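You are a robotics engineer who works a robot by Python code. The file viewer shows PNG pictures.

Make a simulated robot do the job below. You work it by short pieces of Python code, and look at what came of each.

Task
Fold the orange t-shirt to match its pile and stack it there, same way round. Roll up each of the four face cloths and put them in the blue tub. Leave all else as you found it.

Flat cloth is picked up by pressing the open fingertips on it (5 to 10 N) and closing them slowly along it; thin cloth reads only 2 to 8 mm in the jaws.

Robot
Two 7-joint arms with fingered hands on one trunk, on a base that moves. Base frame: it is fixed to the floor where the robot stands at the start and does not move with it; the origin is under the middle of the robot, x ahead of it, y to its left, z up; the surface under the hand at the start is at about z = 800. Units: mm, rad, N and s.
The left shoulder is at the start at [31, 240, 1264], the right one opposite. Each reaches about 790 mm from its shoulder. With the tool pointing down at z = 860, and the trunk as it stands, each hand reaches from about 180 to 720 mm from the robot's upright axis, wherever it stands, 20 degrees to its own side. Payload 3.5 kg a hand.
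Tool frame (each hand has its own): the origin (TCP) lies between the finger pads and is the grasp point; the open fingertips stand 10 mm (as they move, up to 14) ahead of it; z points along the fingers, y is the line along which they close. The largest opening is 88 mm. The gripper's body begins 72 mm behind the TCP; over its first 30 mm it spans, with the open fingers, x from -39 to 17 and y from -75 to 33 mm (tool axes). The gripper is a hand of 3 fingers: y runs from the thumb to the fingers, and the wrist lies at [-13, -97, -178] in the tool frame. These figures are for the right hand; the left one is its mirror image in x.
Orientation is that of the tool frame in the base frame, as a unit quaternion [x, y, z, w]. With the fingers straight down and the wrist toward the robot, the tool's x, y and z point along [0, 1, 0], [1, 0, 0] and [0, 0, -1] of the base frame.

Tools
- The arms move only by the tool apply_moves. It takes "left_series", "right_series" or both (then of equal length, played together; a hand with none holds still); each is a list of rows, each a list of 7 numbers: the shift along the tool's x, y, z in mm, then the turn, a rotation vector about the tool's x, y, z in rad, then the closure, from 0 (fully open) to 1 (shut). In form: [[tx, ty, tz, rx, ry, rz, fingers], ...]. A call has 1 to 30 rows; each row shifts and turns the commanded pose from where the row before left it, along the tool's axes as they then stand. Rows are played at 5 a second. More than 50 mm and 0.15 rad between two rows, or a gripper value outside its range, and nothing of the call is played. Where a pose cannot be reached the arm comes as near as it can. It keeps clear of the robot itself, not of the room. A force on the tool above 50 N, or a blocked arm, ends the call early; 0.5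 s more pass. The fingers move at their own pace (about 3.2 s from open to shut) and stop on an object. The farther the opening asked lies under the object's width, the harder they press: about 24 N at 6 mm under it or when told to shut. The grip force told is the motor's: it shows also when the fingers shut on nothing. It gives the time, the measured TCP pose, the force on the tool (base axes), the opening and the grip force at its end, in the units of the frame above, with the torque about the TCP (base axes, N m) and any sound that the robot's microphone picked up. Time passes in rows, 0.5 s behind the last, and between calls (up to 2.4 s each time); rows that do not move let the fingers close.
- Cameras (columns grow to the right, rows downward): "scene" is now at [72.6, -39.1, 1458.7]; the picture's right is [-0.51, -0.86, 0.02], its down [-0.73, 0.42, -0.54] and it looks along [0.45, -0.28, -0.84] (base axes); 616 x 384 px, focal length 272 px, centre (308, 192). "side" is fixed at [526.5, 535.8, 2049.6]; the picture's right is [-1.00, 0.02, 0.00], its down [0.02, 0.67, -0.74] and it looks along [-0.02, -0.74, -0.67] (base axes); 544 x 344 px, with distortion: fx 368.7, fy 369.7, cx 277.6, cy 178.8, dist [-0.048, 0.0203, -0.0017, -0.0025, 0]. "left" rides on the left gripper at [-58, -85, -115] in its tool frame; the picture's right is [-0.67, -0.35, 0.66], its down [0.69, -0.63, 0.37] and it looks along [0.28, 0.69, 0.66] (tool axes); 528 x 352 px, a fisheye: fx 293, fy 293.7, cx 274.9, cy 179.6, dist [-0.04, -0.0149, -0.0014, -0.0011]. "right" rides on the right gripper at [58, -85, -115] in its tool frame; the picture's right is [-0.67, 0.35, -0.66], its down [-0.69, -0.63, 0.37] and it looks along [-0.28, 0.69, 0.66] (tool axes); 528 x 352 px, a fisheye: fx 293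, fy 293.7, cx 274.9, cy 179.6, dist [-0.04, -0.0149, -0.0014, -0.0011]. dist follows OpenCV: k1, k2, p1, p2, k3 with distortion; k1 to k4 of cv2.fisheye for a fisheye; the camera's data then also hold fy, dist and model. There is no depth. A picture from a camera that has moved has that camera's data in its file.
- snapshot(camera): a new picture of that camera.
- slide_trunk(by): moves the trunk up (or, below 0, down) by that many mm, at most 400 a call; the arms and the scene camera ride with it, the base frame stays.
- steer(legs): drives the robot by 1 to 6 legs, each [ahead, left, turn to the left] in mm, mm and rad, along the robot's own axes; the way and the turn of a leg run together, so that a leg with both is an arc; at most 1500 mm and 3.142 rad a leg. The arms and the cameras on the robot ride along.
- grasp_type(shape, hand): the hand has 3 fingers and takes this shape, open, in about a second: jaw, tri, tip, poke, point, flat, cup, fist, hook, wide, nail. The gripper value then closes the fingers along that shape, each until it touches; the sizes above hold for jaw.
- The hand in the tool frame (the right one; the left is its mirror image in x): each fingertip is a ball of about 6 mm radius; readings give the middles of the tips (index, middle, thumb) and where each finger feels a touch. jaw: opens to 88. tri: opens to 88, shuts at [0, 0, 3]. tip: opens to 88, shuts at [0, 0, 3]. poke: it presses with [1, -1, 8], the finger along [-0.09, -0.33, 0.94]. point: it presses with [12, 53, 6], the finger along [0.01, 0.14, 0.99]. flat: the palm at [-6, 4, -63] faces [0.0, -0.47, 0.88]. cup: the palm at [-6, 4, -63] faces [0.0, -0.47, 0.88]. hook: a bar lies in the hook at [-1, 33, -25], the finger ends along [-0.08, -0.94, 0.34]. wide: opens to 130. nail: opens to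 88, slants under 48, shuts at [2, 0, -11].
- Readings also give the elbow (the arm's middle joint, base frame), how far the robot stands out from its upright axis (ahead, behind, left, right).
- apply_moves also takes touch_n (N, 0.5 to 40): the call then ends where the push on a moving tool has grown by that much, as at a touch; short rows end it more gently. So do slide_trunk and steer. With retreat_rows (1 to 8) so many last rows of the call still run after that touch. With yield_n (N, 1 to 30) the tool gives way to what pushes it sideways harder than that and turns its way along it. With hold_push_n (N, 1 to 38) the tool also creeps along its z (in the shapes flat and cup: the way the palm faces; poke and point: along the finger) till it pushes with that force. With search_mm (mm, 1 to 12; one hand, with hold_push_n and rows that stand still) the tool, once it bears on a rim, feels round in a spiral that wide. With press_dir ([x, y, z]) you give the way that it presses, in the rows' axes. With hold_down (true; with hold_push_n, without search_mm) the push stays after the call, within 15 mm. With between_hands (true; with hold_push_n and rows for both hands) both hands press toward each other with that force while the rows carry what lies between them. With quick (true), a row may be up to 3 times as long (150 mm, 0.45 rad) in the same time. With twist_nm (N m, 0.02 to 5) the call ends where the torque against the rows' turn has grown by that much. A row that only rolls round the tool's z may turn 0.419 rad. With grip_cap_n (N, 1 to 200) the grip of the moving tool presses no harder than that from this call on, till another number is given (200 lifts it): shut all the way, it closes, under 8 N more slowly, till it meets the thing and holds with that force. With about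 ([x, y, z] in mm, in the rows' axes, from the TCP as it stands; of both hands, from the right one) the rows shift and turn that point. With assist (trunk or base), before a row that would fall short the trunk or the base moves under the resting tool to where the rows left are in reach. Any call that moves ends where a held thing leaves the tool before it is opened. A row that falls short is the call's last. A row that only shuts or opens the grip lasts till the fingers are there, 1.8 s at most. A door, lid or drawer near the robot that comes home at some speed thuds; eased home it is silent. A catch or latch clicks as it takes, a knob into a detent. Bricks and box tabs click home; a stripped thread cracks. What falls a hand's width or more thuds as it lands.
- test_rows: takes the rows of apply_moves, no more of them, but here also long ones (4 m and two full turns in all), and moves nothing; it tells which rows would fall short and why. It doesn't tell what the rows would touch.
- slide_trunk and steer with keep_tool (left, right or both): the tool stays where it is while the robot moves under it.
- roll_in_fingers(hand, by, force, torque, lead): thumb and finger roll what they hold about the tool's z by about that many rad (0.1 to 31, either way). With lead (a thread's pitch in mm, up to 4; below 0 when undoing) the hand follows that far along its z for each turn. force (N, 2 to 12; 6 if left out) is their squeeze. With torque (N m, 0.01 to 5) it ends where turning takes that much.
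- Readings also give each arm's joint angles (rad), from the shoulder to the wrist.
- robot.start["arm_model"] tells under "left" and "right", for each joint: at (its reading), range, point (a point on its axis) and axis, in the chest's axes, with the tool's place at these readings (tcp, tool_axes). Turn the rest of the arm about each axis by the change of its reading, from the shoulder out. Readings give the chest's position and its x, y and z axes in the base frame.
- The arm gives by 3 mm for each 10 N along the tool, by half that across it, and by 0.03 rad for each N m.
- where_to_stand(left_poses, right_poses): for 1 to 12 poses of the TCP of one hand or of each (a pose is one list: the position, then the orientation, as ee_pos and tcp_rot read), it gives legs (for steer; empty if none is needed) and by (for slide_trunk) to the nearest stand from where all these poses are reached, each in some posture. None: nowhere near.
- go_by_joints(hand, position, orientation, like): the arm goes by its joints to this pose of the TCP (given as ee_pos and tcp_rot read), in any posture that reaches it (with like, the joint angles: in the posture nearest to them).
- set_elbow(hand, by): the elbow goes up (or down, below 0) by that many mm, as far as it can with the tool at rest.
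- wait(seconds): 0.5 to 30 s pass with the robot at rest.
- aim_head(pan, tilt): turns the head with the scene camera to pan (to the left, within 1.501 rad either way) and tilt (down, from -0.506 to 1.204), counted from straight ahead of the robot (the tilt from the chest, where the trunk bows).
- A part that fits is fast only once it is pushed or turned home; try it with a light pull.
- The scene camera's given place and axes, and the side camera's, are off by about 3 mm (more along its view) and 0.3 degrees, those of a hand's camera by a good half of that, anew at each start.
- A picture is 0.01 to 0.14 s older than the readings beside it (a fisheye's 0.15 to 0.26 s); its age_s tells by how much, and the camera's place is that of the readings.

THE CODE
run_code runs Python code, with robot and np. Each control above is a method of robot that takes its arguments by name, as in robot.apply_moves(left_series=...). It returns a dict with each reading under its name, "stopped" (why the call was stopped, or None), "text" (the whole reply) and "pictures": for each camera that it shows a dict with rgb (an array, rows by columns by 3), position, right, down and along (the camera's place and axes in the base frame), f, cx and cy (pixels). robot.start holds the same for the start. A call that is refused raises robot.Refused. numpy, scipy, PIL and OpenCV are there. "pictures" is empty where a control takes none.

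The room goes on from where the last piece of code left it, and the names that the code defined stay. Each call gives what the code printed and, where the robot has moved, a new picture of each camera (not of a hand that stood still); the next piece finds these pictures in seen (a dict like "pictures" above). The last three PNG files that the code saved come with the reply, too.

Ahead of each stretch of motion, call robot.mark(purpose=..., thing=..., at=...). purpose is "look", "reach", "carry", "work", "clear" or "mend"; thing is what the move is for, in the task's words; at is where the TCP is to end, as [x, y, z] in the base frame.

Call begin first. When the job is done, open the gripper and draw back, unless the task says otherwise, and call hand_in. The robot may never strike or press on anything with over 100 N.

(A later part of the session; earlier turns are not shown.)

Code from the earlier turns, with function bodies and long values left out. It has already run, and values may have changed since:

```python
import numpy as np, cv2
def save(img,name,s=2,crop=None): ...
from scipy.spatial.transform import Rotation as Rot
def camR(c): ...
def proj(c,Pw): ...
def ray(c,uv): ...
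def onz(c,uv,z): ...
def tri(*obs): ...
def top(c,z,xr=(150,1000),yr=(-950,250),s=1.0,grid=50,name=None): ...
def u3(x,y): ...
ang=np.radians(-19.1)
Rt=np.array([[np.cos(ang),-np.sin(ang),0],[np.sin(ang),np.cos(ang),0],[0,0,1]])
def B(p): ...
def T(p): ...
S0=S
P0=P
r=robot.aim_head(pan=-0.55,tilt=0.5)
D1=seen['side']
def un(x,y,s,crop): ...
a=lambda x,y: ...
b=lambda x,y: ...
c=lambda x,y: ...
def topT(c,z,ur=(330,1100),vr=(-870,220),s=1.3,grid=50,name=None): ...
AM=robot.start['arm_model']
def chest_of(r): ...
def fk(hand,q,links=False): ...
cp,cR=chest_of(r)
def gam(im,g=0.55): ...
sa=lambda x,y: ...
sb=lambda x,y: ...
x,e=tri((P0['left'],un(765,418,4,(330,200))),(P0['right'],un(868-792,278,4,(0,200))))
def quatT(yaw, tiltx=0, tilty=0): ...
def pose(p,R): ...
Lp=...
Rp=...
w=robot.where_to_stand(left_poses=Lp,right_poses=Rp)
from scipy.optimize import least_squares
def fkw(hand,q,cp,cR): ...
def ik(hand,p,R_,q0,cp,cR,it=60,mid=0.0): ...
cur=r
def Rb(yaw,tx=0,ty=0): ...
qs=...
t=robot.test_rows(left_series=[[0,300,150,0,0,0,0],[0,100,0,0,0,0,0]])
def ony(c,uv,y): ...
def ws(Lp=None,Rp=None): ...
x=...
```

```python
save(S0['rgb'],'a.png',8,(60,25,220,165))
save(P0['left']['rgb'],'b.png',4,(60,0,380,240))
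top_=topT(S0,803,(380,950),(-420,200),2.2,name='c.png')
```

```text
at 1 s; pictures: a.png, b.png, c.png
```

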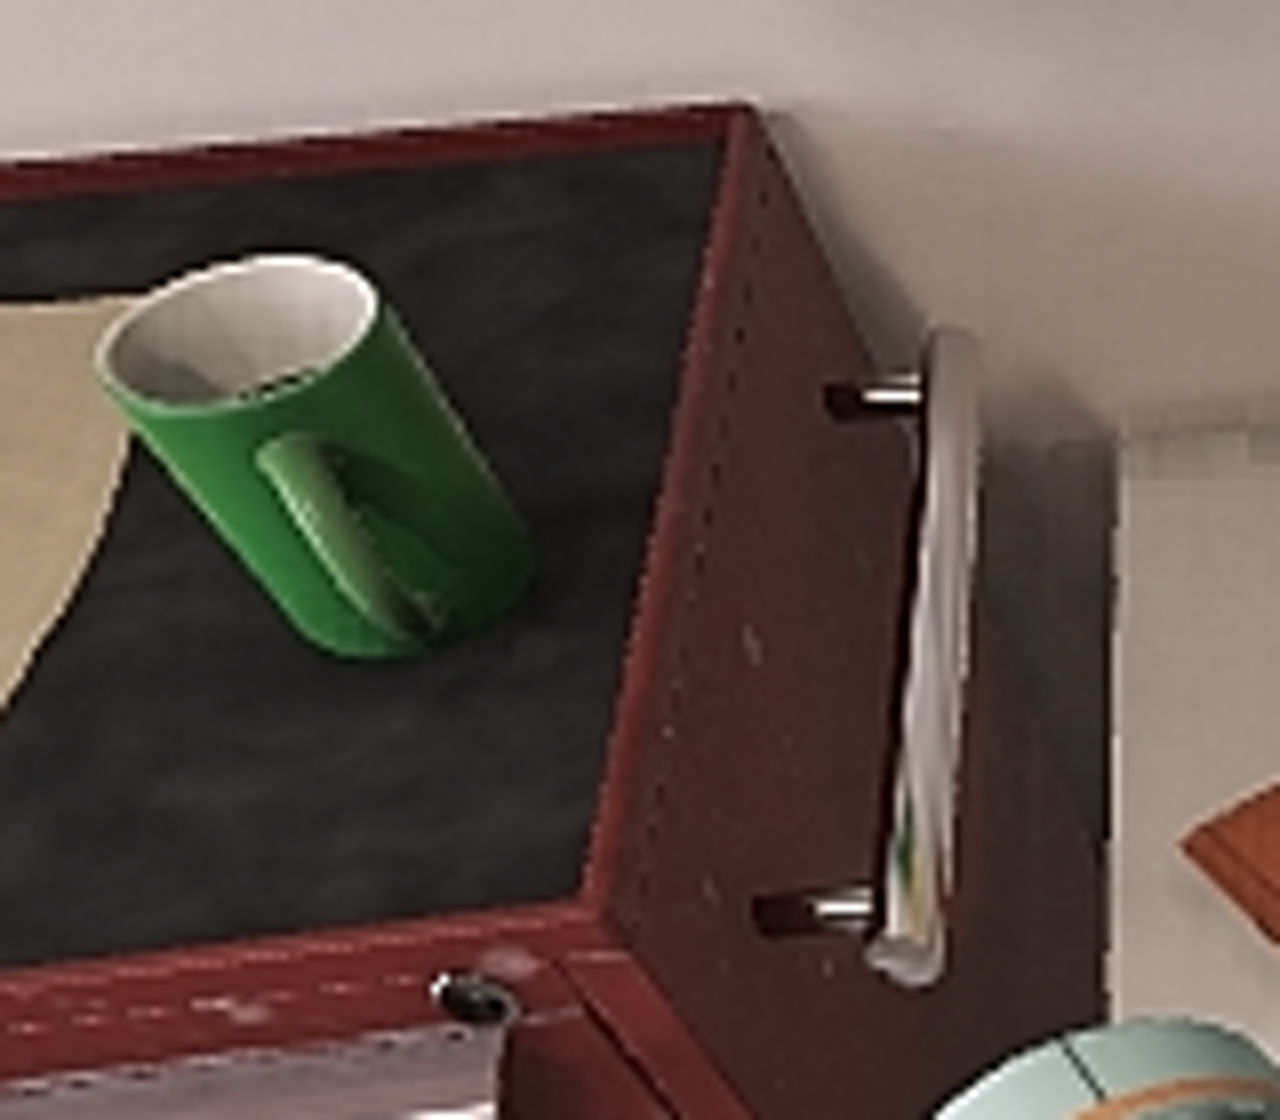

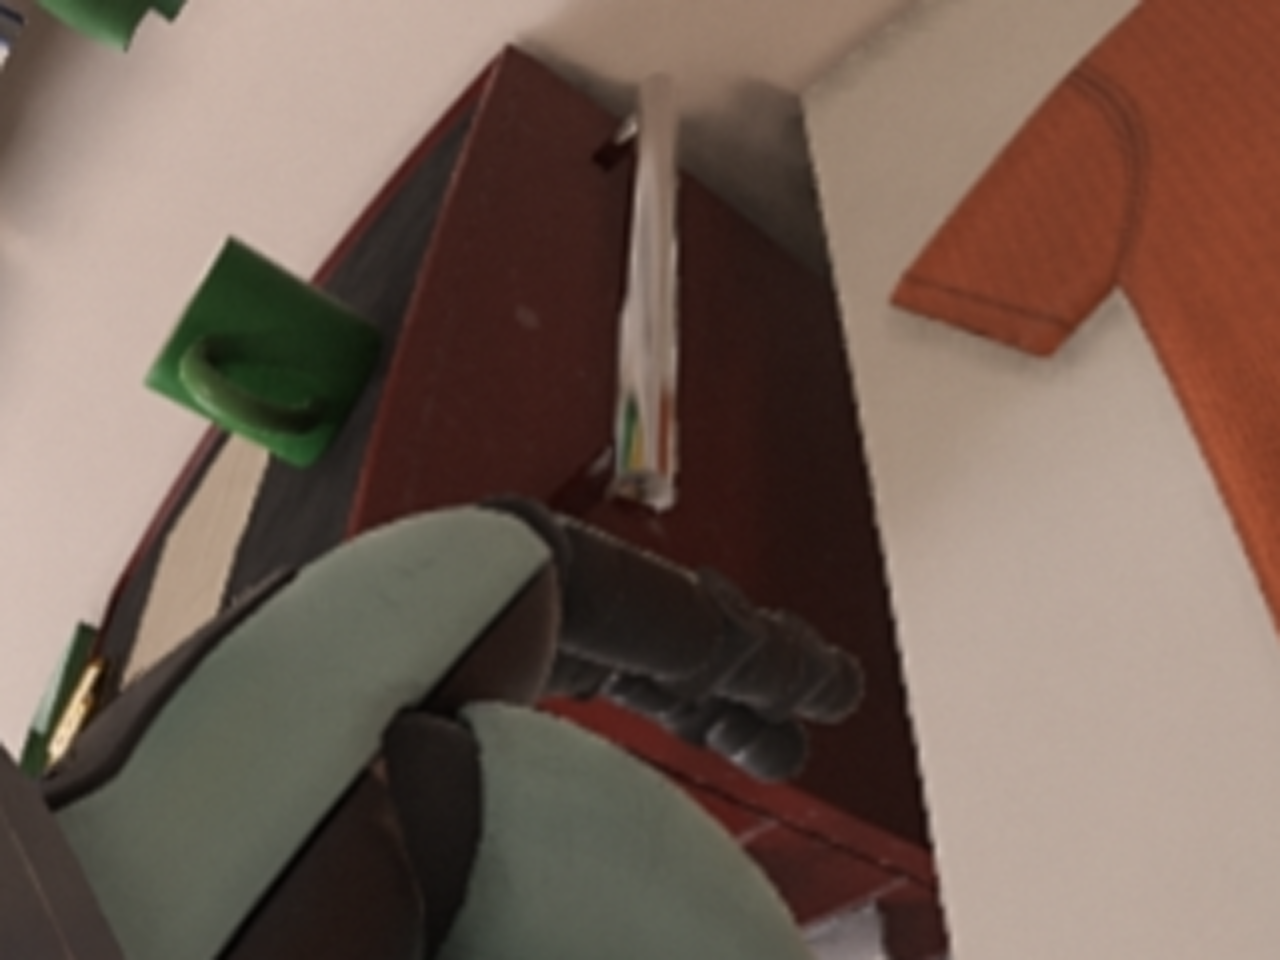

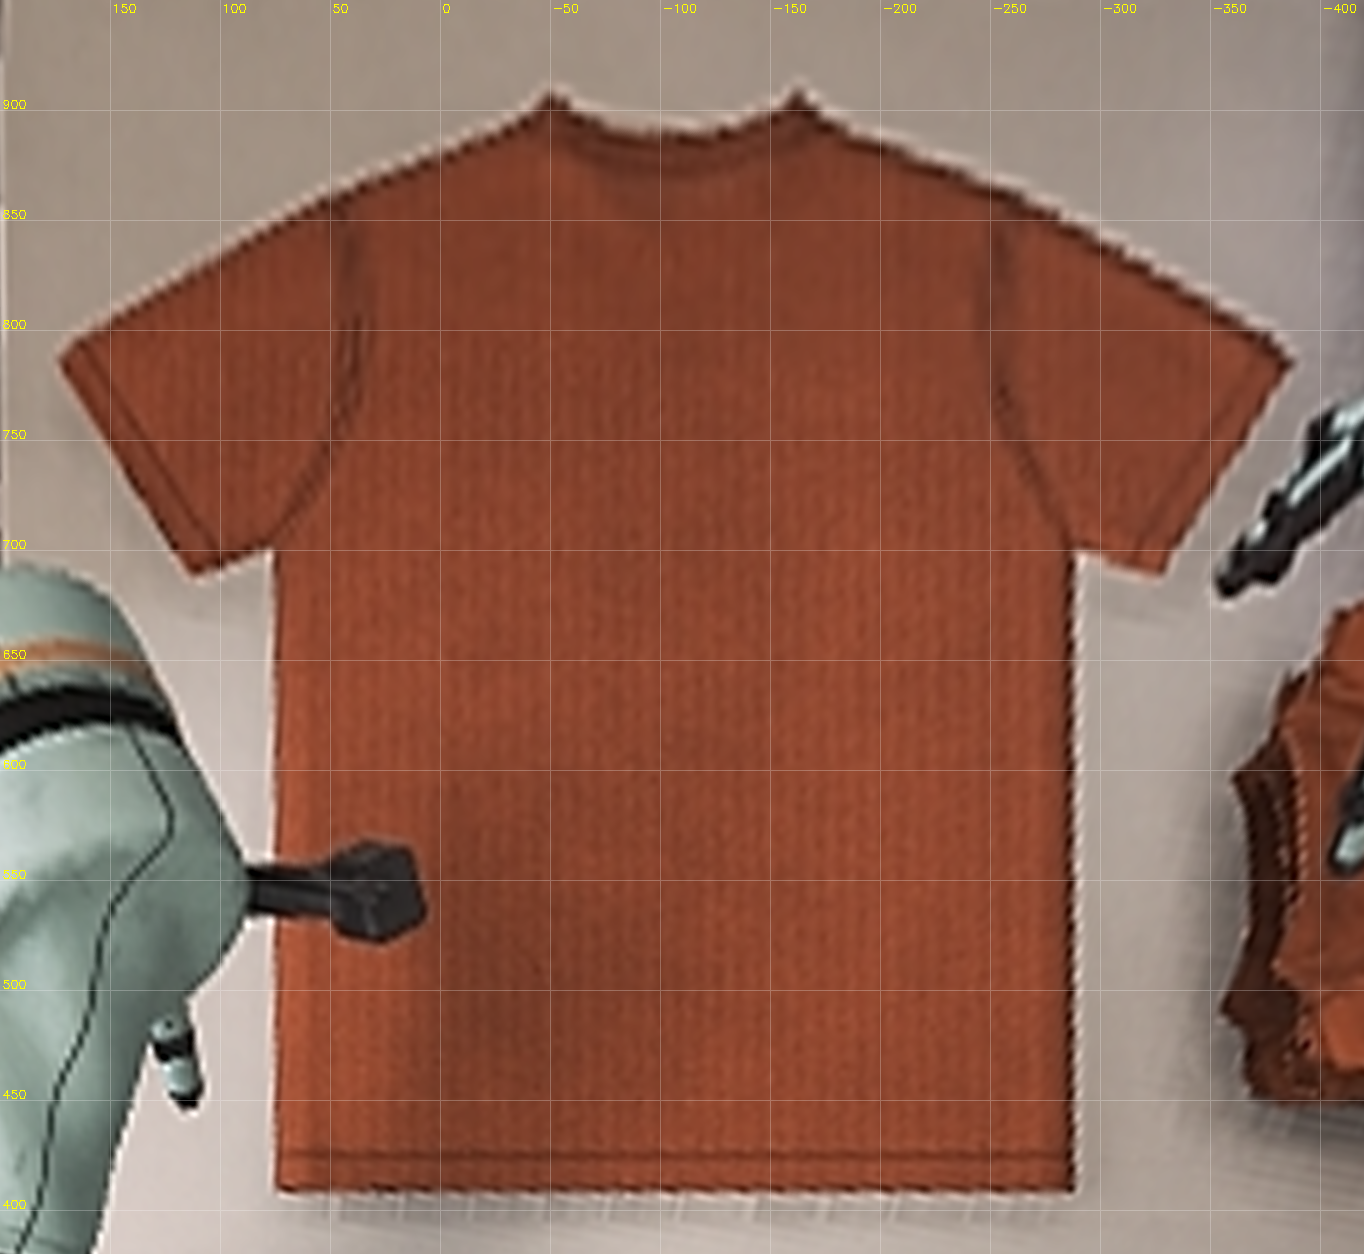

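```python
sa=lambda x,y:un(x,y,8,(60,25)); lb=lambda x,y:un(x,y,4,(60,0))
for nm,p,q in [('handle near',(905,965),(645,488)),('handle far',(955,330),(657,78)),('cab FR',(745,105),(512,46)),('mug rim',(240,330),(190,310)),('tab FL',(1120,437),(803,95)),('cuff top',(1183,850),(892,300))]:
    x,e=tri((S0,sa(*p)),(P0['left'],lb(*q))); print(nm,T(x).round(0),e)

from scipy.spatial.transform import Slerp
from scipy.interpolate import PchipInterpolator
ST={'r':r,'g':{'left':0.0,'right':0.0},'cmd':{}}
def upd(x):
    ST['r']=x; return x
def meas(h):
    x=ST['r']; return T(x[h+'_ee_pos']), Rt.T@Rot.from_quat(x[h+'_tcp_rot']).as_matrix()
def RT(yaw,pitch=0,roll=0,tx=0,ty=0):
    # table-frame orientation: tool down, y along yaw; then pitch (deg, + = fingers point to +u), roll (+ = fingers point to +v)
    R0=Rot.from_euler('z',yaw,degrees=True).as_matrix()@np.array([[0,1,0],[1,0,0],[0,0,-1.]])@Rot.from_euler('xy',[tx,ty],degrees=True).as_matrix()
    return Rot.from_euler('x',roll,degrees=True).as_matrix()@Rot.from_euler('y',-pitch,degrees=True).as_matrix()@R0
def show(x=None):
    x=x or ST['r']
    print('t',x['time_s'],'stopped:',x['stopped'])
    for h in ('left','right'):
        p=T(x[h+'_ee_pos']); R_=Rt.T@Rot.from_quat(x[h+'_tcp_rot']).as_matrix()
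        print(h,'p',p.round(1),'y',R_[:,1].round(2),'z',R_[:,2].round(2),'F',T(x[h+'_wrist_force']).round(1),'w',x[h+'_grip_width'],'f',x[h+'_finger_force'],'elb',T(x[h+'_elbow']).round(0),'q',x[h+'_joint angles'])
    xy=x['robot x, y, heading']; print('base',T([xy[0],xy[1],0])[:2].round(0),round(np.degrees(xy[2]-ang),1),'chest',T(x['chest position']).round(0),x['chest axes'][0],x['trunk travel left (down, up)'],x['stands out'])
    known=('time_s','left_ee','left_tcp','left_wrist','left_ft','left_grip','left_finger_f','left_shape','left_fingertips','left_joint','left_elbow','right_ee','right_tcp','right_wrist','right_ft','right_grip','right_finger_f','right_shape','right_fingertips','right_joint','right_elbow','trunk tr','robot x','stands out','chest','head pan')
    for l in x['text'].split('\n'):
        if not l.startswith(known): print('  >',l)
def densify(start,wps,ns,smooth=True):
    # wps: list of (p,R,g) (None = keep); ns: rows per segment
    P_=[np.array(start[0],float)];Rs=[start[1]];G=[start[2]]
    for p,R_,g in wps:
        P_.append(P_[-1] if p is None else np.array(p,float)); Rs.append(Rs[-1] if R_ is None else R_); G.append(G[-1] if g is None else g)
    tk=np.r_[0,np.cumsum(ns)]; tt=np.arange(1,tk[-1]+1)
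    pp=PchipInterpolator(tk,np.array(P_))(tt) if smooth and len(tk)>2 else np.stack([np.interp(tt,tk,np.array(P_)[:,i]) for i in range(3)],1)
    rr=Slerp(tk,Rot.from_matrix(np.array(Rs)))(tt).as_matrix(); gg=np.interp(tt,tk,G)
    return list(zip(pp,rr,gg))
def torows(start,seq):
    rows=[];p0,R0=start[0],start[1]
    for p,R_,g in seq:
        rows.append([float(v) for v in np.r_[R0.T@(p-p0),Rot.from_matrix(R0.T@R_).as_rotvec(),np.clip(g,0,1)]]); p0,R0=p,R_
    return rows
def plan(L=None,R=None,step=40,rstep=0.13,n=None,smooth=True,starts=None):
    W={h:w for h,w in (('left',L),('right',R)) if w}; K=len(next(iter(W.values())))
    st={h:((starts or {}).get(h) or (*meas(h),ST['g'][h])) for h in W}
    ns=[1]*K if n is None else list(n)
    for h,w in W.items():
        p0,R0=st[h][:2]
        for i,(p,R_,g) in enumerate(w):
            p=p0 if p is None else np.array(p,float); R_=R0 if R_ is None else R_
            s_=step[i] if hasattr(step,'__len__') else step
            ns[i]=max(ns[i],int(np.ceil(np.linalg.norm(p-p0)/s_-1e-6)),int(np.ceil(np.linalg.norm(Rot.from_matrix(R0.T@R_).as_rotvec())/rstep-1e-6))); p0,R0=p,R_
    while True:
        seq={h:densify(st[h],W[h],ns,smooth) for h in W}; rows={h:torows(st[h],seq[h]) for h in W}
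        m=np.max([np.linalg.norm(np.array(v)[:,:3],axis=1) for v in rows.values()],0)
        if m.max()<49.5: break
        ns[int(np.searchsorted(np.cumsum(ns),int(m.argmax())+1))]+=1
    return rows,seq
def test(rows):
    n=len(next(iter(rows.values())))
    t=robot.test_rows(**{h+'_series':v[:30] for h,v in rows.items()})
    out=[l for l in t['text'].split('\n') if 'fingertips at the last' not in l]; print(n,'rows;',out); return not any('fall short' in l for l in out)
def play(rows,**kw):
    n=len(next(iter(rows.values()))); k=int(np.ceil(n/30)); cuts=np.linspace(0,n,k+1).round().astype(int)
    for a_,b_ in zip(cuts[:-1],cuts[1:]):
        x=upd(robot.apply_moves(**{h+'_series':v[a_:b_] for h,v in rows.items()},**kw))
        for h,v in rows.items(): ST['g'][h]=v[b_-1][6]
        if x['stopped']: break
    return x
def mark(purpose,thing,p): robot.mark(purpose=purpose,thing=thing,at=[round(float(v),1) for v in B(p)])
def gw(w): return float(np.clip(1-w/88.,0,1))
show()
```

```text
handle near [655. 241. 888.] [1.5, 1.5]
handle far [1016.  242.  893.] [1.0, 1.0]
cab FR [1066.  300.  966.] [1.1, 1.1]
mug rim [ 787.  381. 1053.] [1.3, 1.3]
tab FL [1065.  202.  802.] [2.0, 2.0]
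cuff top [769. 168. 815.] [0.0, 0.0]
t 1.3 stopped: None
left p [417.5 103.9 958.5] y [ 0.94  0.33 -0.  ] z [-0.  0. -1.] F [-0.7 -0.1 -0.9] w 87.6 f 0.1 elb [ 101.  211. 1002.] q [0.48, -0.15, -0.623, 1.761, 0.414, -2.096, 1.407]
right p [ 482.1 -286.5  983.7] y [ 0.94  0.33 -0.  ] z [-0. -0. -1.] F [ 0.   0.  -0.3] w 87.6 f 0.1 elb [ 206. -500. 1299.] q [-0.29, 1.728, -0.147, 2.138, 1.065, -0.682, 1.093]
base [ 1. -3.] 19.2 chest [ -15.   -8. 1262.] [0.9992, 0.0001, -0.0395] [-337.0, 117.0] [490.0, 230.0, 310.0, 610.0]
at 1 s; pictures: none, as the robot has not moved
```

```python
def chestT(u,v,hd=0,dz=0):
    Rz=Rot.from_euler('z',hd,degrees=True).as_matrix()
    return np.array([u,v,0])+Rz@np.array([-17.3,0,1262.1+dz]), Rz@np.array([[0.9992,0,-0.0395],[0,1,0],[0.0395,0,0.9992]]).T
def ike(h,p,R_,q0,ch,ez=None,it=80):
    # IK with a soft wish for the elbow height
    lo,hi=np.array(AM[h]['range']).T; p=np.array(p,float)
    def res(q):
        tp,tR,pts,axs=fkw(h,q,*ch)
        e=np.r_[(tp-p),200*Rot.from_matrix(R_@tR.T).as_rotvec()]
        return np.r_[e,0.02*(pts[3][2]-ez) if ez else 0,0.3*(q-q0)]
    q0=np.clip(np.array(q0,float),lo+.031,hi-.031)
    s=least_squares(res,q0,bounds=(lo+.03,hi-.03),max_nfev=it)
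    tp,tR,pts,axs=fkw(h,s.x,*ch)
    return s.x,np.linalg.norm(res(s.x)[:6]),pts
def chain(h,poses,q0,ch,ez=None):
    q=q0
    for p,R_ in poses:
        q,e,pts=ike(h,p,R_,q,ch,ez); print(h[0],np.round(p),'err %.1f'%e,'q',q.round(2),'elb',pts[3].round(0),'wr',pts[5].round(0))
    return q
ch=chestT(170,-107,0,-120)
qL=cur['left_joint angles']; qR=cur['right_joint angles']
for ez in (1020,1120):
    print('ez',ez)
    chain('left',[((600,-146,958),RT(0)),((765,135,900),RT(-35)),((765,135,811),RT(-35)),((765,-10,960),RT(-55,15)),((765,-150,825),RT(-70,25)),((600,-150,900),RT(-65,10)),((440,-265,811),RT(-65)),((440,-150,825),RT(-65))],qL,ch,ez)
    chain('right',[((531,-536,983),RT(0)),((440,50,900),RT(65)),((440,50,811),RT(65)),((440,-70,825),RT(65)),((765,-350,811),RT(35)),((765,-60,825),RT(70,25))],qR,ch,ez)
```

```text
ez 1020
l [ 600 -146  958] err 0.0 q [ 1.12  0.24 -0.89  1.86  1.47 -2.53  2.3 ] elb [ 481.  128. 1019.] wr [ 503. -133. 1136.]
l [765 135 900] err 0.0 q [ 0.86  0.75 -0.47  1.34  1.51 -1.42  0.21] elb [ 428.  295. 1019.] wr [ 693.  201. 1078.]
l [765 135 811] err 0.0 q [ 0.86  0.79 -0.78  1.21  1.52 -1.02  0.05] elb [ 425.  299. 1019.] wr [693. 201. 989.]
l [765 -10 960] err 0.0 q [ 0.98  0.57 -0.53  1.48  1.38 -1.37  0.09] elb [ 460.  240. 1021.] wr [ 675.   77. 1120.]
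l [ 765 -150  825] err 0.0 q [ 1.11  0.34 -1.1   1.13  1.14 -0.69 -0.18] elb [ 480.  157. 1019.] wr [671. -55. 977.]
l [ 600 -150  900] err 0.0 q [ 1.04  0.53 -1.01  1.89  1.2  -1.33  0.64] elb [ 469.  217. 1020.] wr [ 540.  -57. 1070.]
l [ 440 -265  811] err 0.0 q [ 1.18  0.19 -1.5   1.85  0.94 -1.26  1.27] elb [ 480.  105. 1019.] wr [ 411. -172.  989.]
l [ 440 -150  825] err 0.0 q [ 1.06  0.57 -1.45  2.22  0.93 -1.29  1.19] elb [ 466.  225. 1020.] wr [ 411.  -57. 1003.]
r [ 531 -536  983] err 0.0 q [-0.09  1.12  0.48  2.2   1.7  -1.8   0.92] elb [ 193. -623. 1022.] wr [ 434. -549. 1161.]
r [440  50 900] err 0.0 q [ 1.15  0.18 -1.22  1.99  1.19 -1.61  1.25] elb [ 479. -316. 1018.] wr [ 411.  -43. 1078.]
r [440  50 811] err 0.0 q [ 1.18  0.21 -1.5   1.87  0.94 -1.26  1.27] elb [ 481. -320. 1020.] wr [411. -43. 989.]
r [440 -70 825] err 0.0 q [ 1.04  0.6  -1.44  2.24  0.93 -1.28  1.17] elb [ 461. -446. 1020.] wr [ 411. -163. 1003.]
r [ 765 -350  811] err 0.0 q [ 0.86  0.79 -0.78  1.2   1.53 -1.02  0.03] elb [ 423. -511. 1021.] wr [ 693. -416.  989.]
r [765 -60 825] err 0.0 q [ 1.11  0.34 -1.1   1.13  1.14 -0.69 -0.18] elb [ 480. -366. 1019.] wr [ 671. -155.  977.]
ez 1120
l [ 600 -146  958] err 0.0 q [ 1.43  0.44 -1.21  1.88  1.53 -2.11  2.35] elb [ 511.  153. 1119.] wr [ 503. -133. 1136.]
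l [765 135 900] err 0.0 q [ 1.18  1.02 -1.18  1.36  1.78 -0.92  0.18] elb [ 438.  328. 1118.] wr [ 693.  201. 1078.]
l [765 135 811] err 0.0 q [ 1.28  0.94 -1.62  1.22  1.93 -0.52 -0.05] elb [ 457.  303. 1118.] wr [693. 201. 989.]
l [765 -10 960] err 0.0 q [ 1.28  0.85 -1.13  1.5   1.54 -0.9   0.15] elb [ 472.  280. 1121.] wr [ 675.   77. 1120.]
l [ 765 -150  825] err 0.0 q [ 1.49  0.39 -1.81  1.13  1.13 -0.25  0.29] elb [ 511.  139. 1117.] wr [671. -55. 977.]
l [ 600 -150  900] err 0.0 q [ 1.38  0.66 -1.42  1.9   1.15 -0.97  0.83] elb [ 497.  223. 1121.] wr [ 540.  -57. 1070.]
l [ 440 -265  811] err 0.0 q [ 1.56  0.16 -1.78  1.85  0.88 -0.97  1.59] elb [ 505.   67. 1119.] wr [ 411. -172.  989.]
l [ 440 -150  825] err 0.0 q [ 1.45  0.55 -1.79  2.22  0.77 -1.02  1.54] elb [ 506.  187. 1120.] wr [ 411.  -57. 1003.]
r [ 531 -536  983] err 0.0 q [-0.37  1.45  0.5   2.18  1.65 -1.34  0.87] elb [ 167. -646. 1121.] wr [ 434. -549. 1161.]
r [440  50 900] err 0.0 q [ 1.49  0.27 -1.46  2.    1.18 -1.27  1.42] elb [ 510. -310. 1117.] wr [ 411.  -43. 1078.]
r [440  50 811] err 0.0 q [ 1.55  0.18 -1.78  1.87  0.87 -0.97  1.6 ] elb [ 506. -281. 1119.] wr [411. -43. 989.]
r [440 -70 825] err 0.0 q [ 1.44  0.58 -1.8   2.24  0.75 -1.02  1.53] elb [ 504. -408. 1120.] wr [ 411. -163. 1003.]
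r [ 765 -350  811] err 0.0 q [ 1.26  0.94 -1.6   1.21  1.94 -0.53 -0.08] elb [ 455. -515. 1117.] wr [ 693. -416.  989.]
r [765 -60 825] err 0.0 q [ 1.49  0.39 -1.8   1.13  1.13 -0.25  0.29] elb [ 511. -349. 1117.] wr [ 671. -155.  977.]
at 1 s; pictures: none, as the robot has not moved
```

```python
mark("reach","orange t-shirt",(765,135,811))
upd(robot.slide_trunk(by=-120,keep_tool='both')); show()
```

```text
t 1.8 stopped: None
left p [417.5 103.8 958.6] y [ 0.94  0.33 -0.  ] z [-0.  0. -1.] F [-0.7 -0.1 -0.9] w 87.6 f 0.1 elb [ 101.  211. 1002.] q [0.48, -0.15, -0.623, 1.761, 0.414, -2.096, 1.407]
right p [ 482.1 -286.5  983.8] y [ 0.94  0.33 -0.  ] z [-0.  0. -1.] F [ 0.2 -0.2 -0.2] w 87.6 f 0.1 elb [ 206. -500. 1299.] q [-0.29, 1.728, -0.147, 2.138, 1.065, -0.682, 1.093]
base [ 1. -3.] 19.2 chest [ -15.   -8. 1262.] [0.9992, 0.0001, -0.0395] [-336.0, 119.0] [490.0, 230.0, 310.0, 610.0]
  > left hand out of reach, approached as far as the arm can: row 1
at 2 s; pictures: scene, side
```

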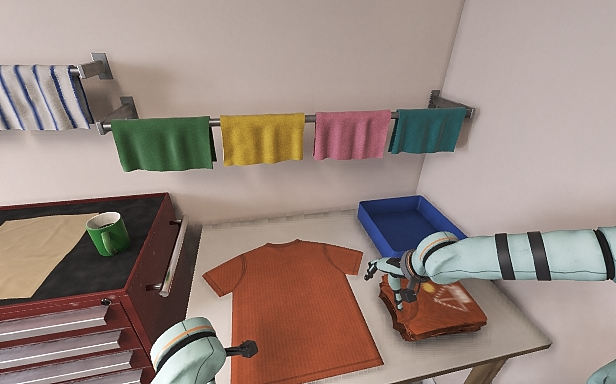

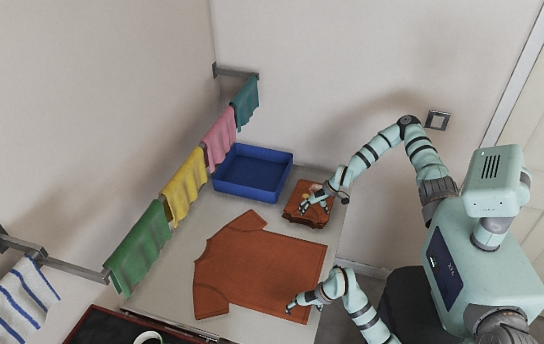

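```python
def basepose():
    x,y,h=ST['r']['robot x, y, heading']; return T([x,y,0]),np.degrees(h-ang)
def chestnow():
    cp,cR=chest_of(ST['r']); return T(cp),Rt.T@cR
def rel(p):
    b,hd=basepose(); return b+Rot.from_euler('z',hd,degrees=True).apply(p)
def gbj(h,p,R_,like=None):
    kw={} if like is None else {'like':[float(v) for v in like]}
    return upd(robot.go_by_joints(hand=h,position=[float(v) for v in B(p)],orientation=[float(v) for v in Rot.from_matrix(Rt@R_).as_quat()],**kw))
b0,hd=basepose(); ch=chestnow()
pL=rel((520,200,1050)); RL=RT(-35+hd); pR=rel((285,110,1040)); RR=RT(65+hd)
qL,e,pts=ike('left',pL,RL,[0.86,0.75,-0.47,1.34,1.51,-1.42,0.21],ch,1160); print(pL,qL.round(2),e,pts[3].round(0))
qR,e,pts=ike('right',pR,RR,[1.15,0.18,-1.22,1.99,1.19,-1.61,1.25],ch,1160); print(pR,qR.round(2),e,pts[3].round(0))
for h,q1 in (('left',qL),('right',qR)):
    q0=np.array(ST['r'][h+'_joint angles'])
    print([fkw(h,q0+(q1-q0)*t,*ch)[0].round(0).tolist() for t in np.linspace(0,1,7)])
```

```text
[ 426.50490665  357.47926096 1050.        ] [ 0.82  0.93 -0.59  1.78  1.52 -1.43  0.6 ] 0.0005071694877866683 [  75.  494. 1160.]
[ 234.21579143  195.15274998 1040.        ] [ 1.18  0.36 -1.18  2.13  1.28 -1.59  1.23] 0.0001179390443506447 [ 388. -140. 1160.]
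[[416.0, 105.0, 960.0], [424.0, 142.0, 945.0], [430.0, 185.0, 942.0], [434.0, 230.0, 951.0], [434.0, 275.0, 972.0], [432.0, 318.0, 1006.0], [427.0, 357.0, 1050.0]]
[[481.0, -285.0, 986.0], [478.0, -231.0, 964.0], [468.0, -139.0, 952.0], [441.0, -30.0, 963.0], [389.0, 73.0, 990.0], [315.0, 152.0, 1020.0], [234.0, 195.0, 1040.0]]
at 2 s; pictures: none, as the robot has not moved
```

```python
mark("reach","orange t-shirt",pL)
gbj('left',pL,RL,qL)
mark("reach","orange t-shirt",pR)
gbj('right',pR,RR,qR); show()
upd(robot.slide_trunk(by=-120)); show()
```

```text
t 7.7 stopped: None
left p [ 425.8  358.7 1049.5] y [ 0.96 -0.28 -0.  ] z [-0. -0. -1.] F [-0.7 -1.4  0.7] w 87.6 f 0.0 elb [  73.  497. 1164.] q [0.829, 0.955, -0.609, 1.796, 1.536, -1.422, 0.604]
right p [ 233.8  195.2 1039.9] y [0.1  0.99 0.  ] z [ 0.  0. -1.] F [-2.4  0.1 -0.4] w 87.6 f 0.1 elb [ 390. -139. 1164.] q [1.201, 0.365, -1.185, 2.145, 1.29, -1.593, 1.262]
base [ 1. -3.] 19.2 chest [ -15.   -4. 1261.] [0.9991, 0.0, -0.0417] [-336.0, 119.0] [580.0, 230.0, 520.0, 320.0]
t 9.7 stopped: None
left p [425.  358.4 931.4] y [ 0.96 -0.28 -0.  ] z [-0. -0. -1.] F [ 0.2 -0.8 -0.4] w 87.6 f 0.1 elb [  81.  532. 1086.] q [0.991, 1.182, -0.764, 1.967, 1.546, -1.255, 0.712]
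right p [233.5 194.4 921. ] y [ 0.1   0.99 -0.  ] z [ 0. -0. -1.] F [ 0.9  0.2 -0.6] w 87.6 f 0.0 elb [ 435. -110. 1094.] q [1.508, 0.419, -1.33, 2.244, 1.265, -1.511, 1.494]
base [ 1. -2.] 19.2 chest [  17.    7. 1139.] [0.9882, -0.0002, -0.1531] [-216.0, 239.0] [580.0, 230.0, 550.0, 320.0]
at 10 s; pictures: scene, right, left, side
```

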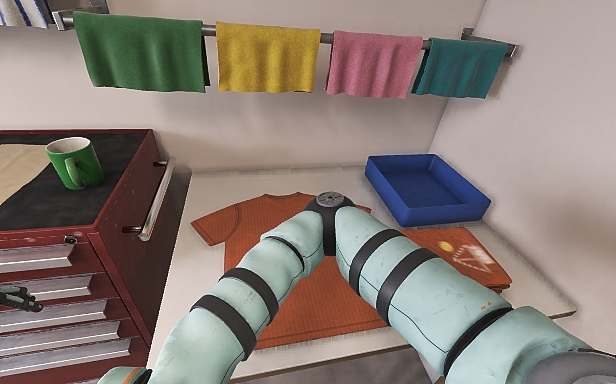

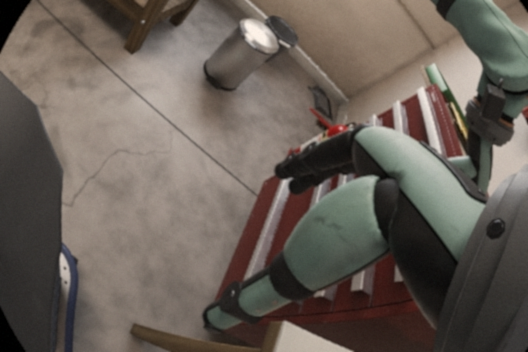

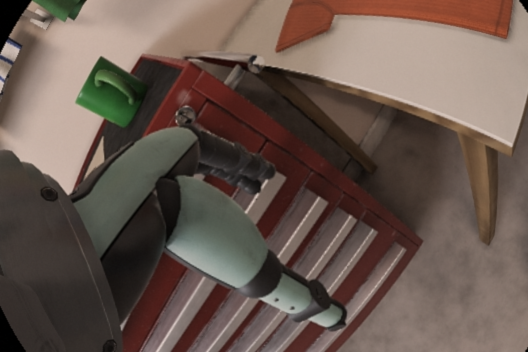

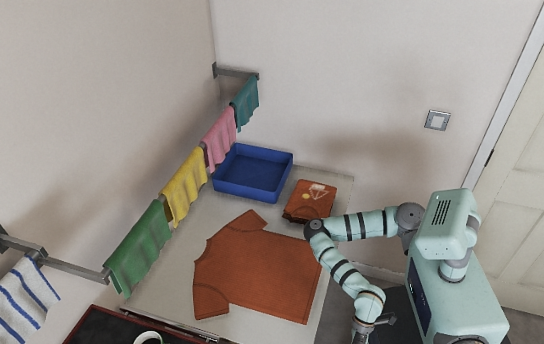

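```python
D2=seen['side']; S2=seen['scene']; R2=seen['right']
save(gam(D2['rgb']),'a.png',6,(330,200,544,344))
topT(D2,838,(380,700),(-680,-300),3,name='b.png')
save(gam(R2['rgb']),'c.png',3,(0,0,300,352))
for z in (850,889,930): print(z,[onz(R2,p,z).round(0).tolist() for p in [(2,78),(42,125),(62,172),(56,300)]])
```

```text
850 [[80.0, 174.0, 850.0], [141.0, 154.0, 850.0], [171.0, 129.0, 850.0], [189.0, 50.0, 850.0]]
889 [[104.0, 149.0, 889.0], [152.0, 133.0, 889.0], [176.0, 114.0, 889.0], [190.0, 51.0, 889.0]]
930 [[129.0, 123.0, 930.0], [164.0, 111.0, 930.0], [181.0, 97.0, 930.0], [191.0, 52.0, 930.0]]
at 10 s; pictures: a.png, b.png, c.png
```

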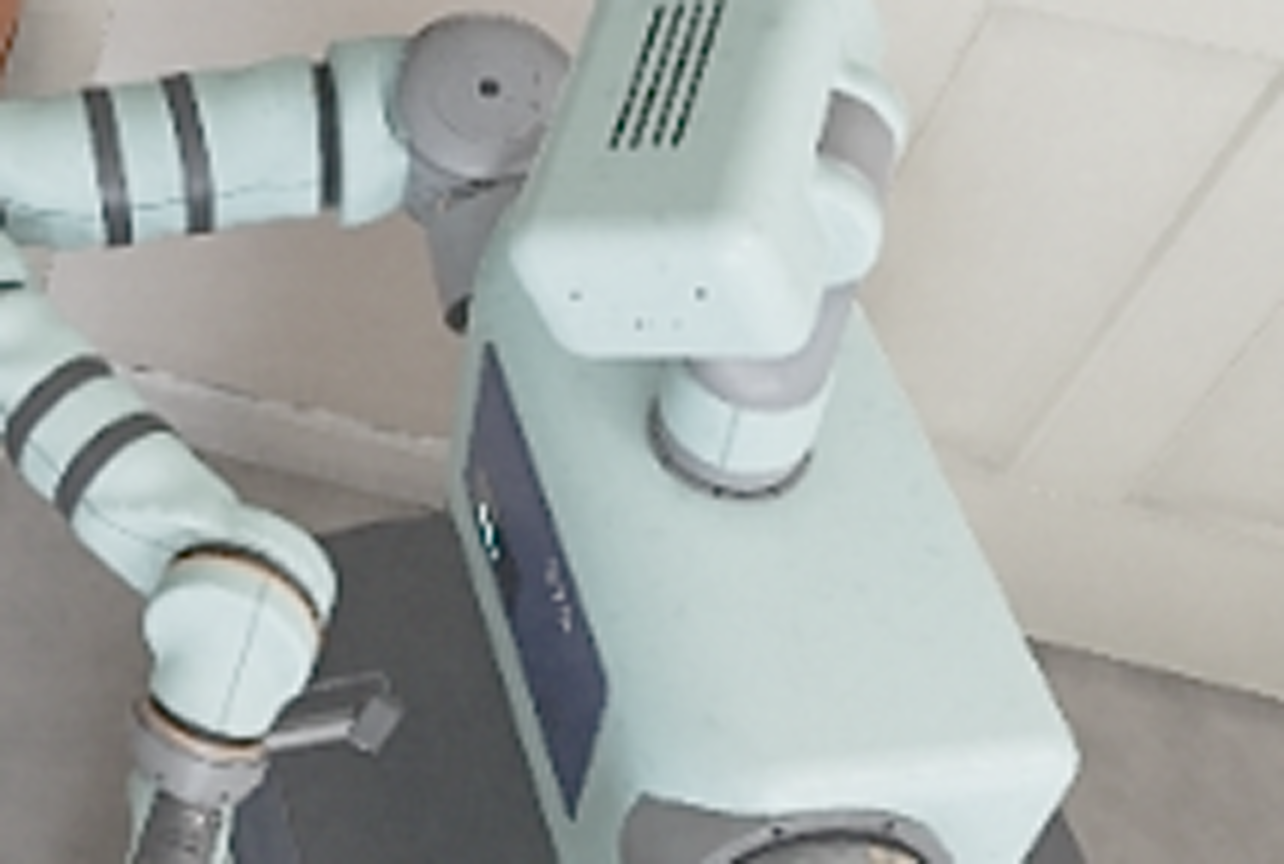

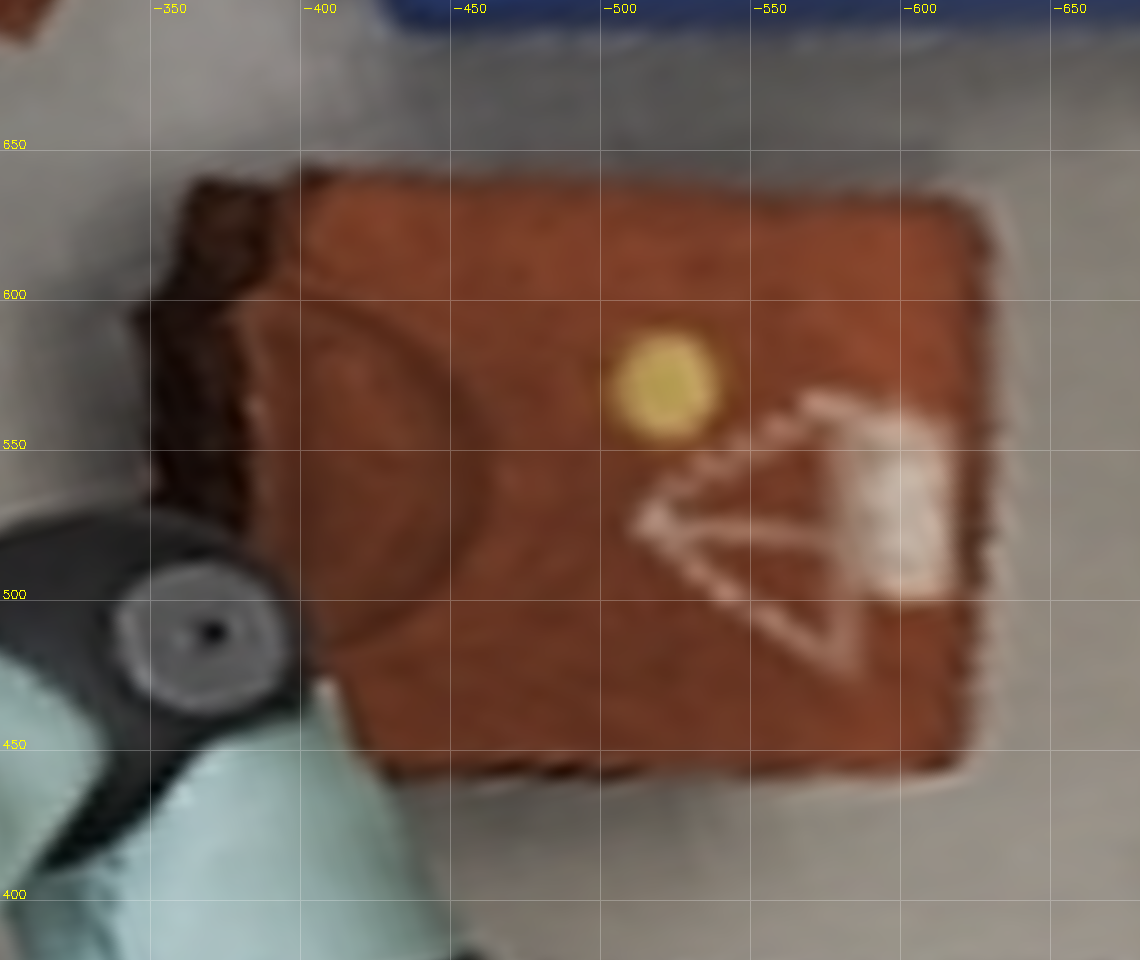

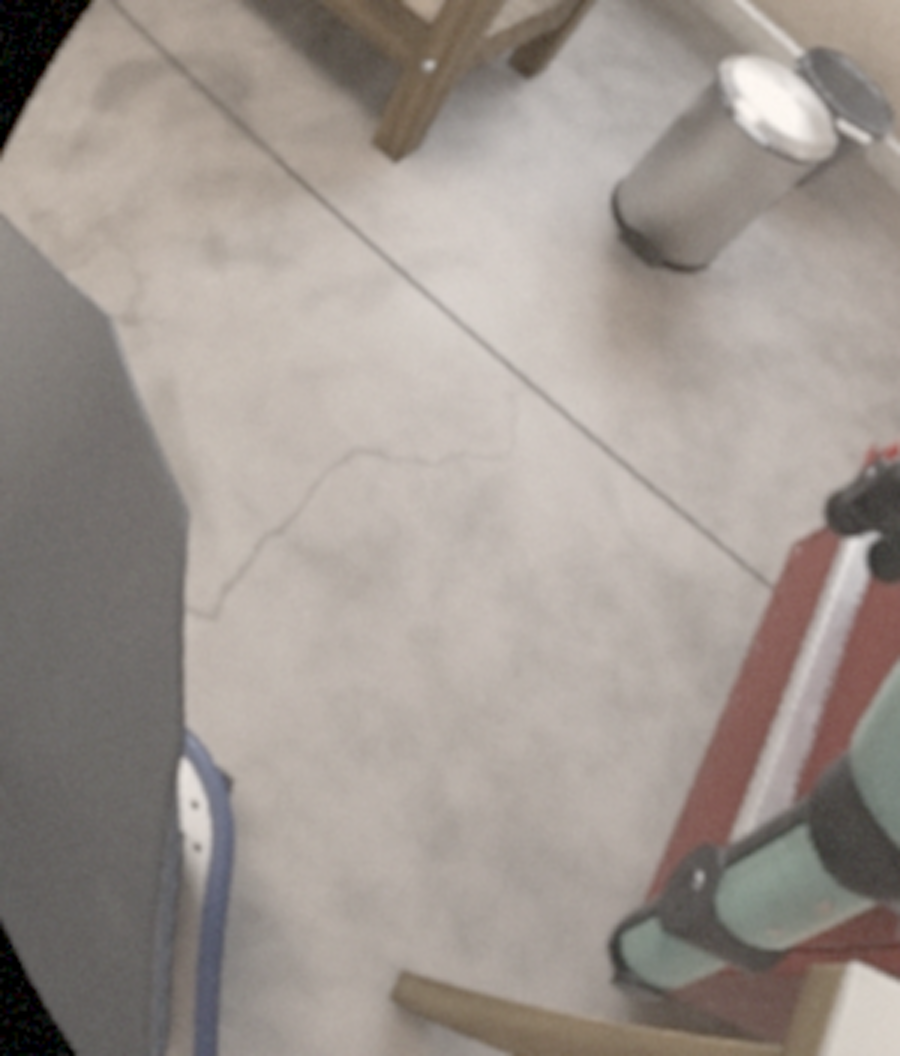

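```python
def leg_to(u,v,hd,frm=None):
    b,h0=frm or basepose(); th=np.radians(hd-h0); d=np.array([u-b[0],v-b[1],0.])
    d=Rot.from_euler('z',-(np.radians(h0)+th/2)).apply(d)/np.sinc(th/2/np.pi)
    return [float(d[0]),float(d[1]),float(th)]
mark("reach","orange t-shirt",(670,93,931))
upd(robot.steer(legs=[leg_to(148,-107,0)])); show()
upd(robot.aim_head(pan=0.0,tilt=0.72))
```

```text
t 11.7 stopped: None
left p [668.   89.7 929.4] y [ 0.82 -0.58 -0.01] z [-0.01  0.   -1.  ] F [-2.6 -0.9 -0.7] w 87.6 f 0.0 elb [ 400.  368. 1085.] q [0.991, 1.178, -0.766, 1.963, 1.546, -1.255, 0.709]
right p [432.9  -1.3 919.7] y [ 0.43  0.9  -0.  ] z [-0. -0. -1.] F [-1.5 -0.4  0.6] w 87.6 f 0.0 elb [ 519. -353. 1093.] q [1.504, 0.419, -1.33, 2.243, 1.265, -1.508, 1.489]
base [ 147. -107.] -0.5 chest [ 167. -107. 1138.] [0.9322, -0.3269, -0.1552] [-216.0, 239.0] [580.0, 260.0, 550.0, 320.0]
at 13 s; pictures: scene, right, left, side
```

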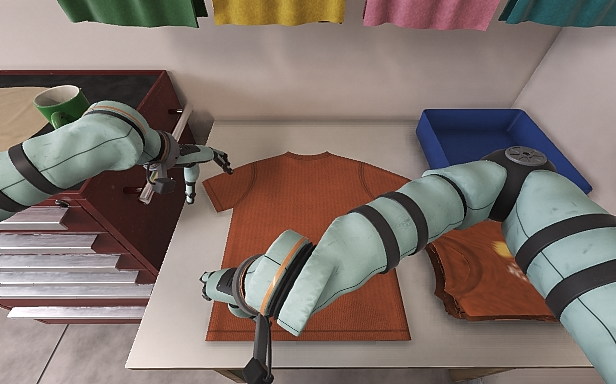

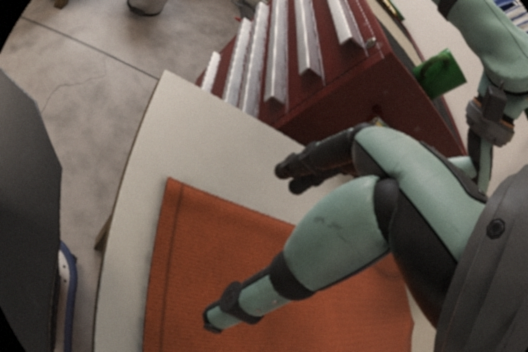

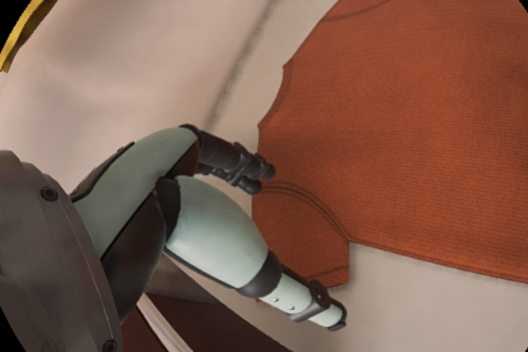

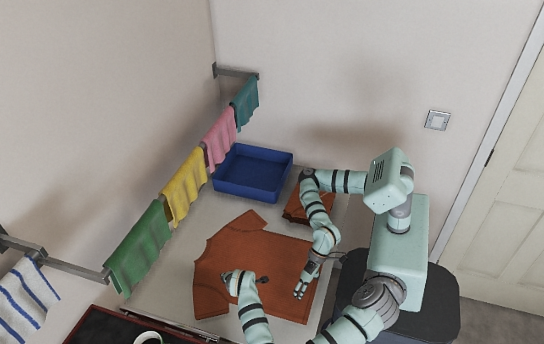

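```python
topT(seen['scene'],803,(340,950),(-420,230),1.9,name='a.png')
topT(seen['left'],803,(560,950),(-250,230),2.5,name='b.png')
topT(seen['right'],803,(340,700),(-200,230),2.5,name='c.png')
```

```text
at 13 s; pictures: a.png, b.png, c.png
```

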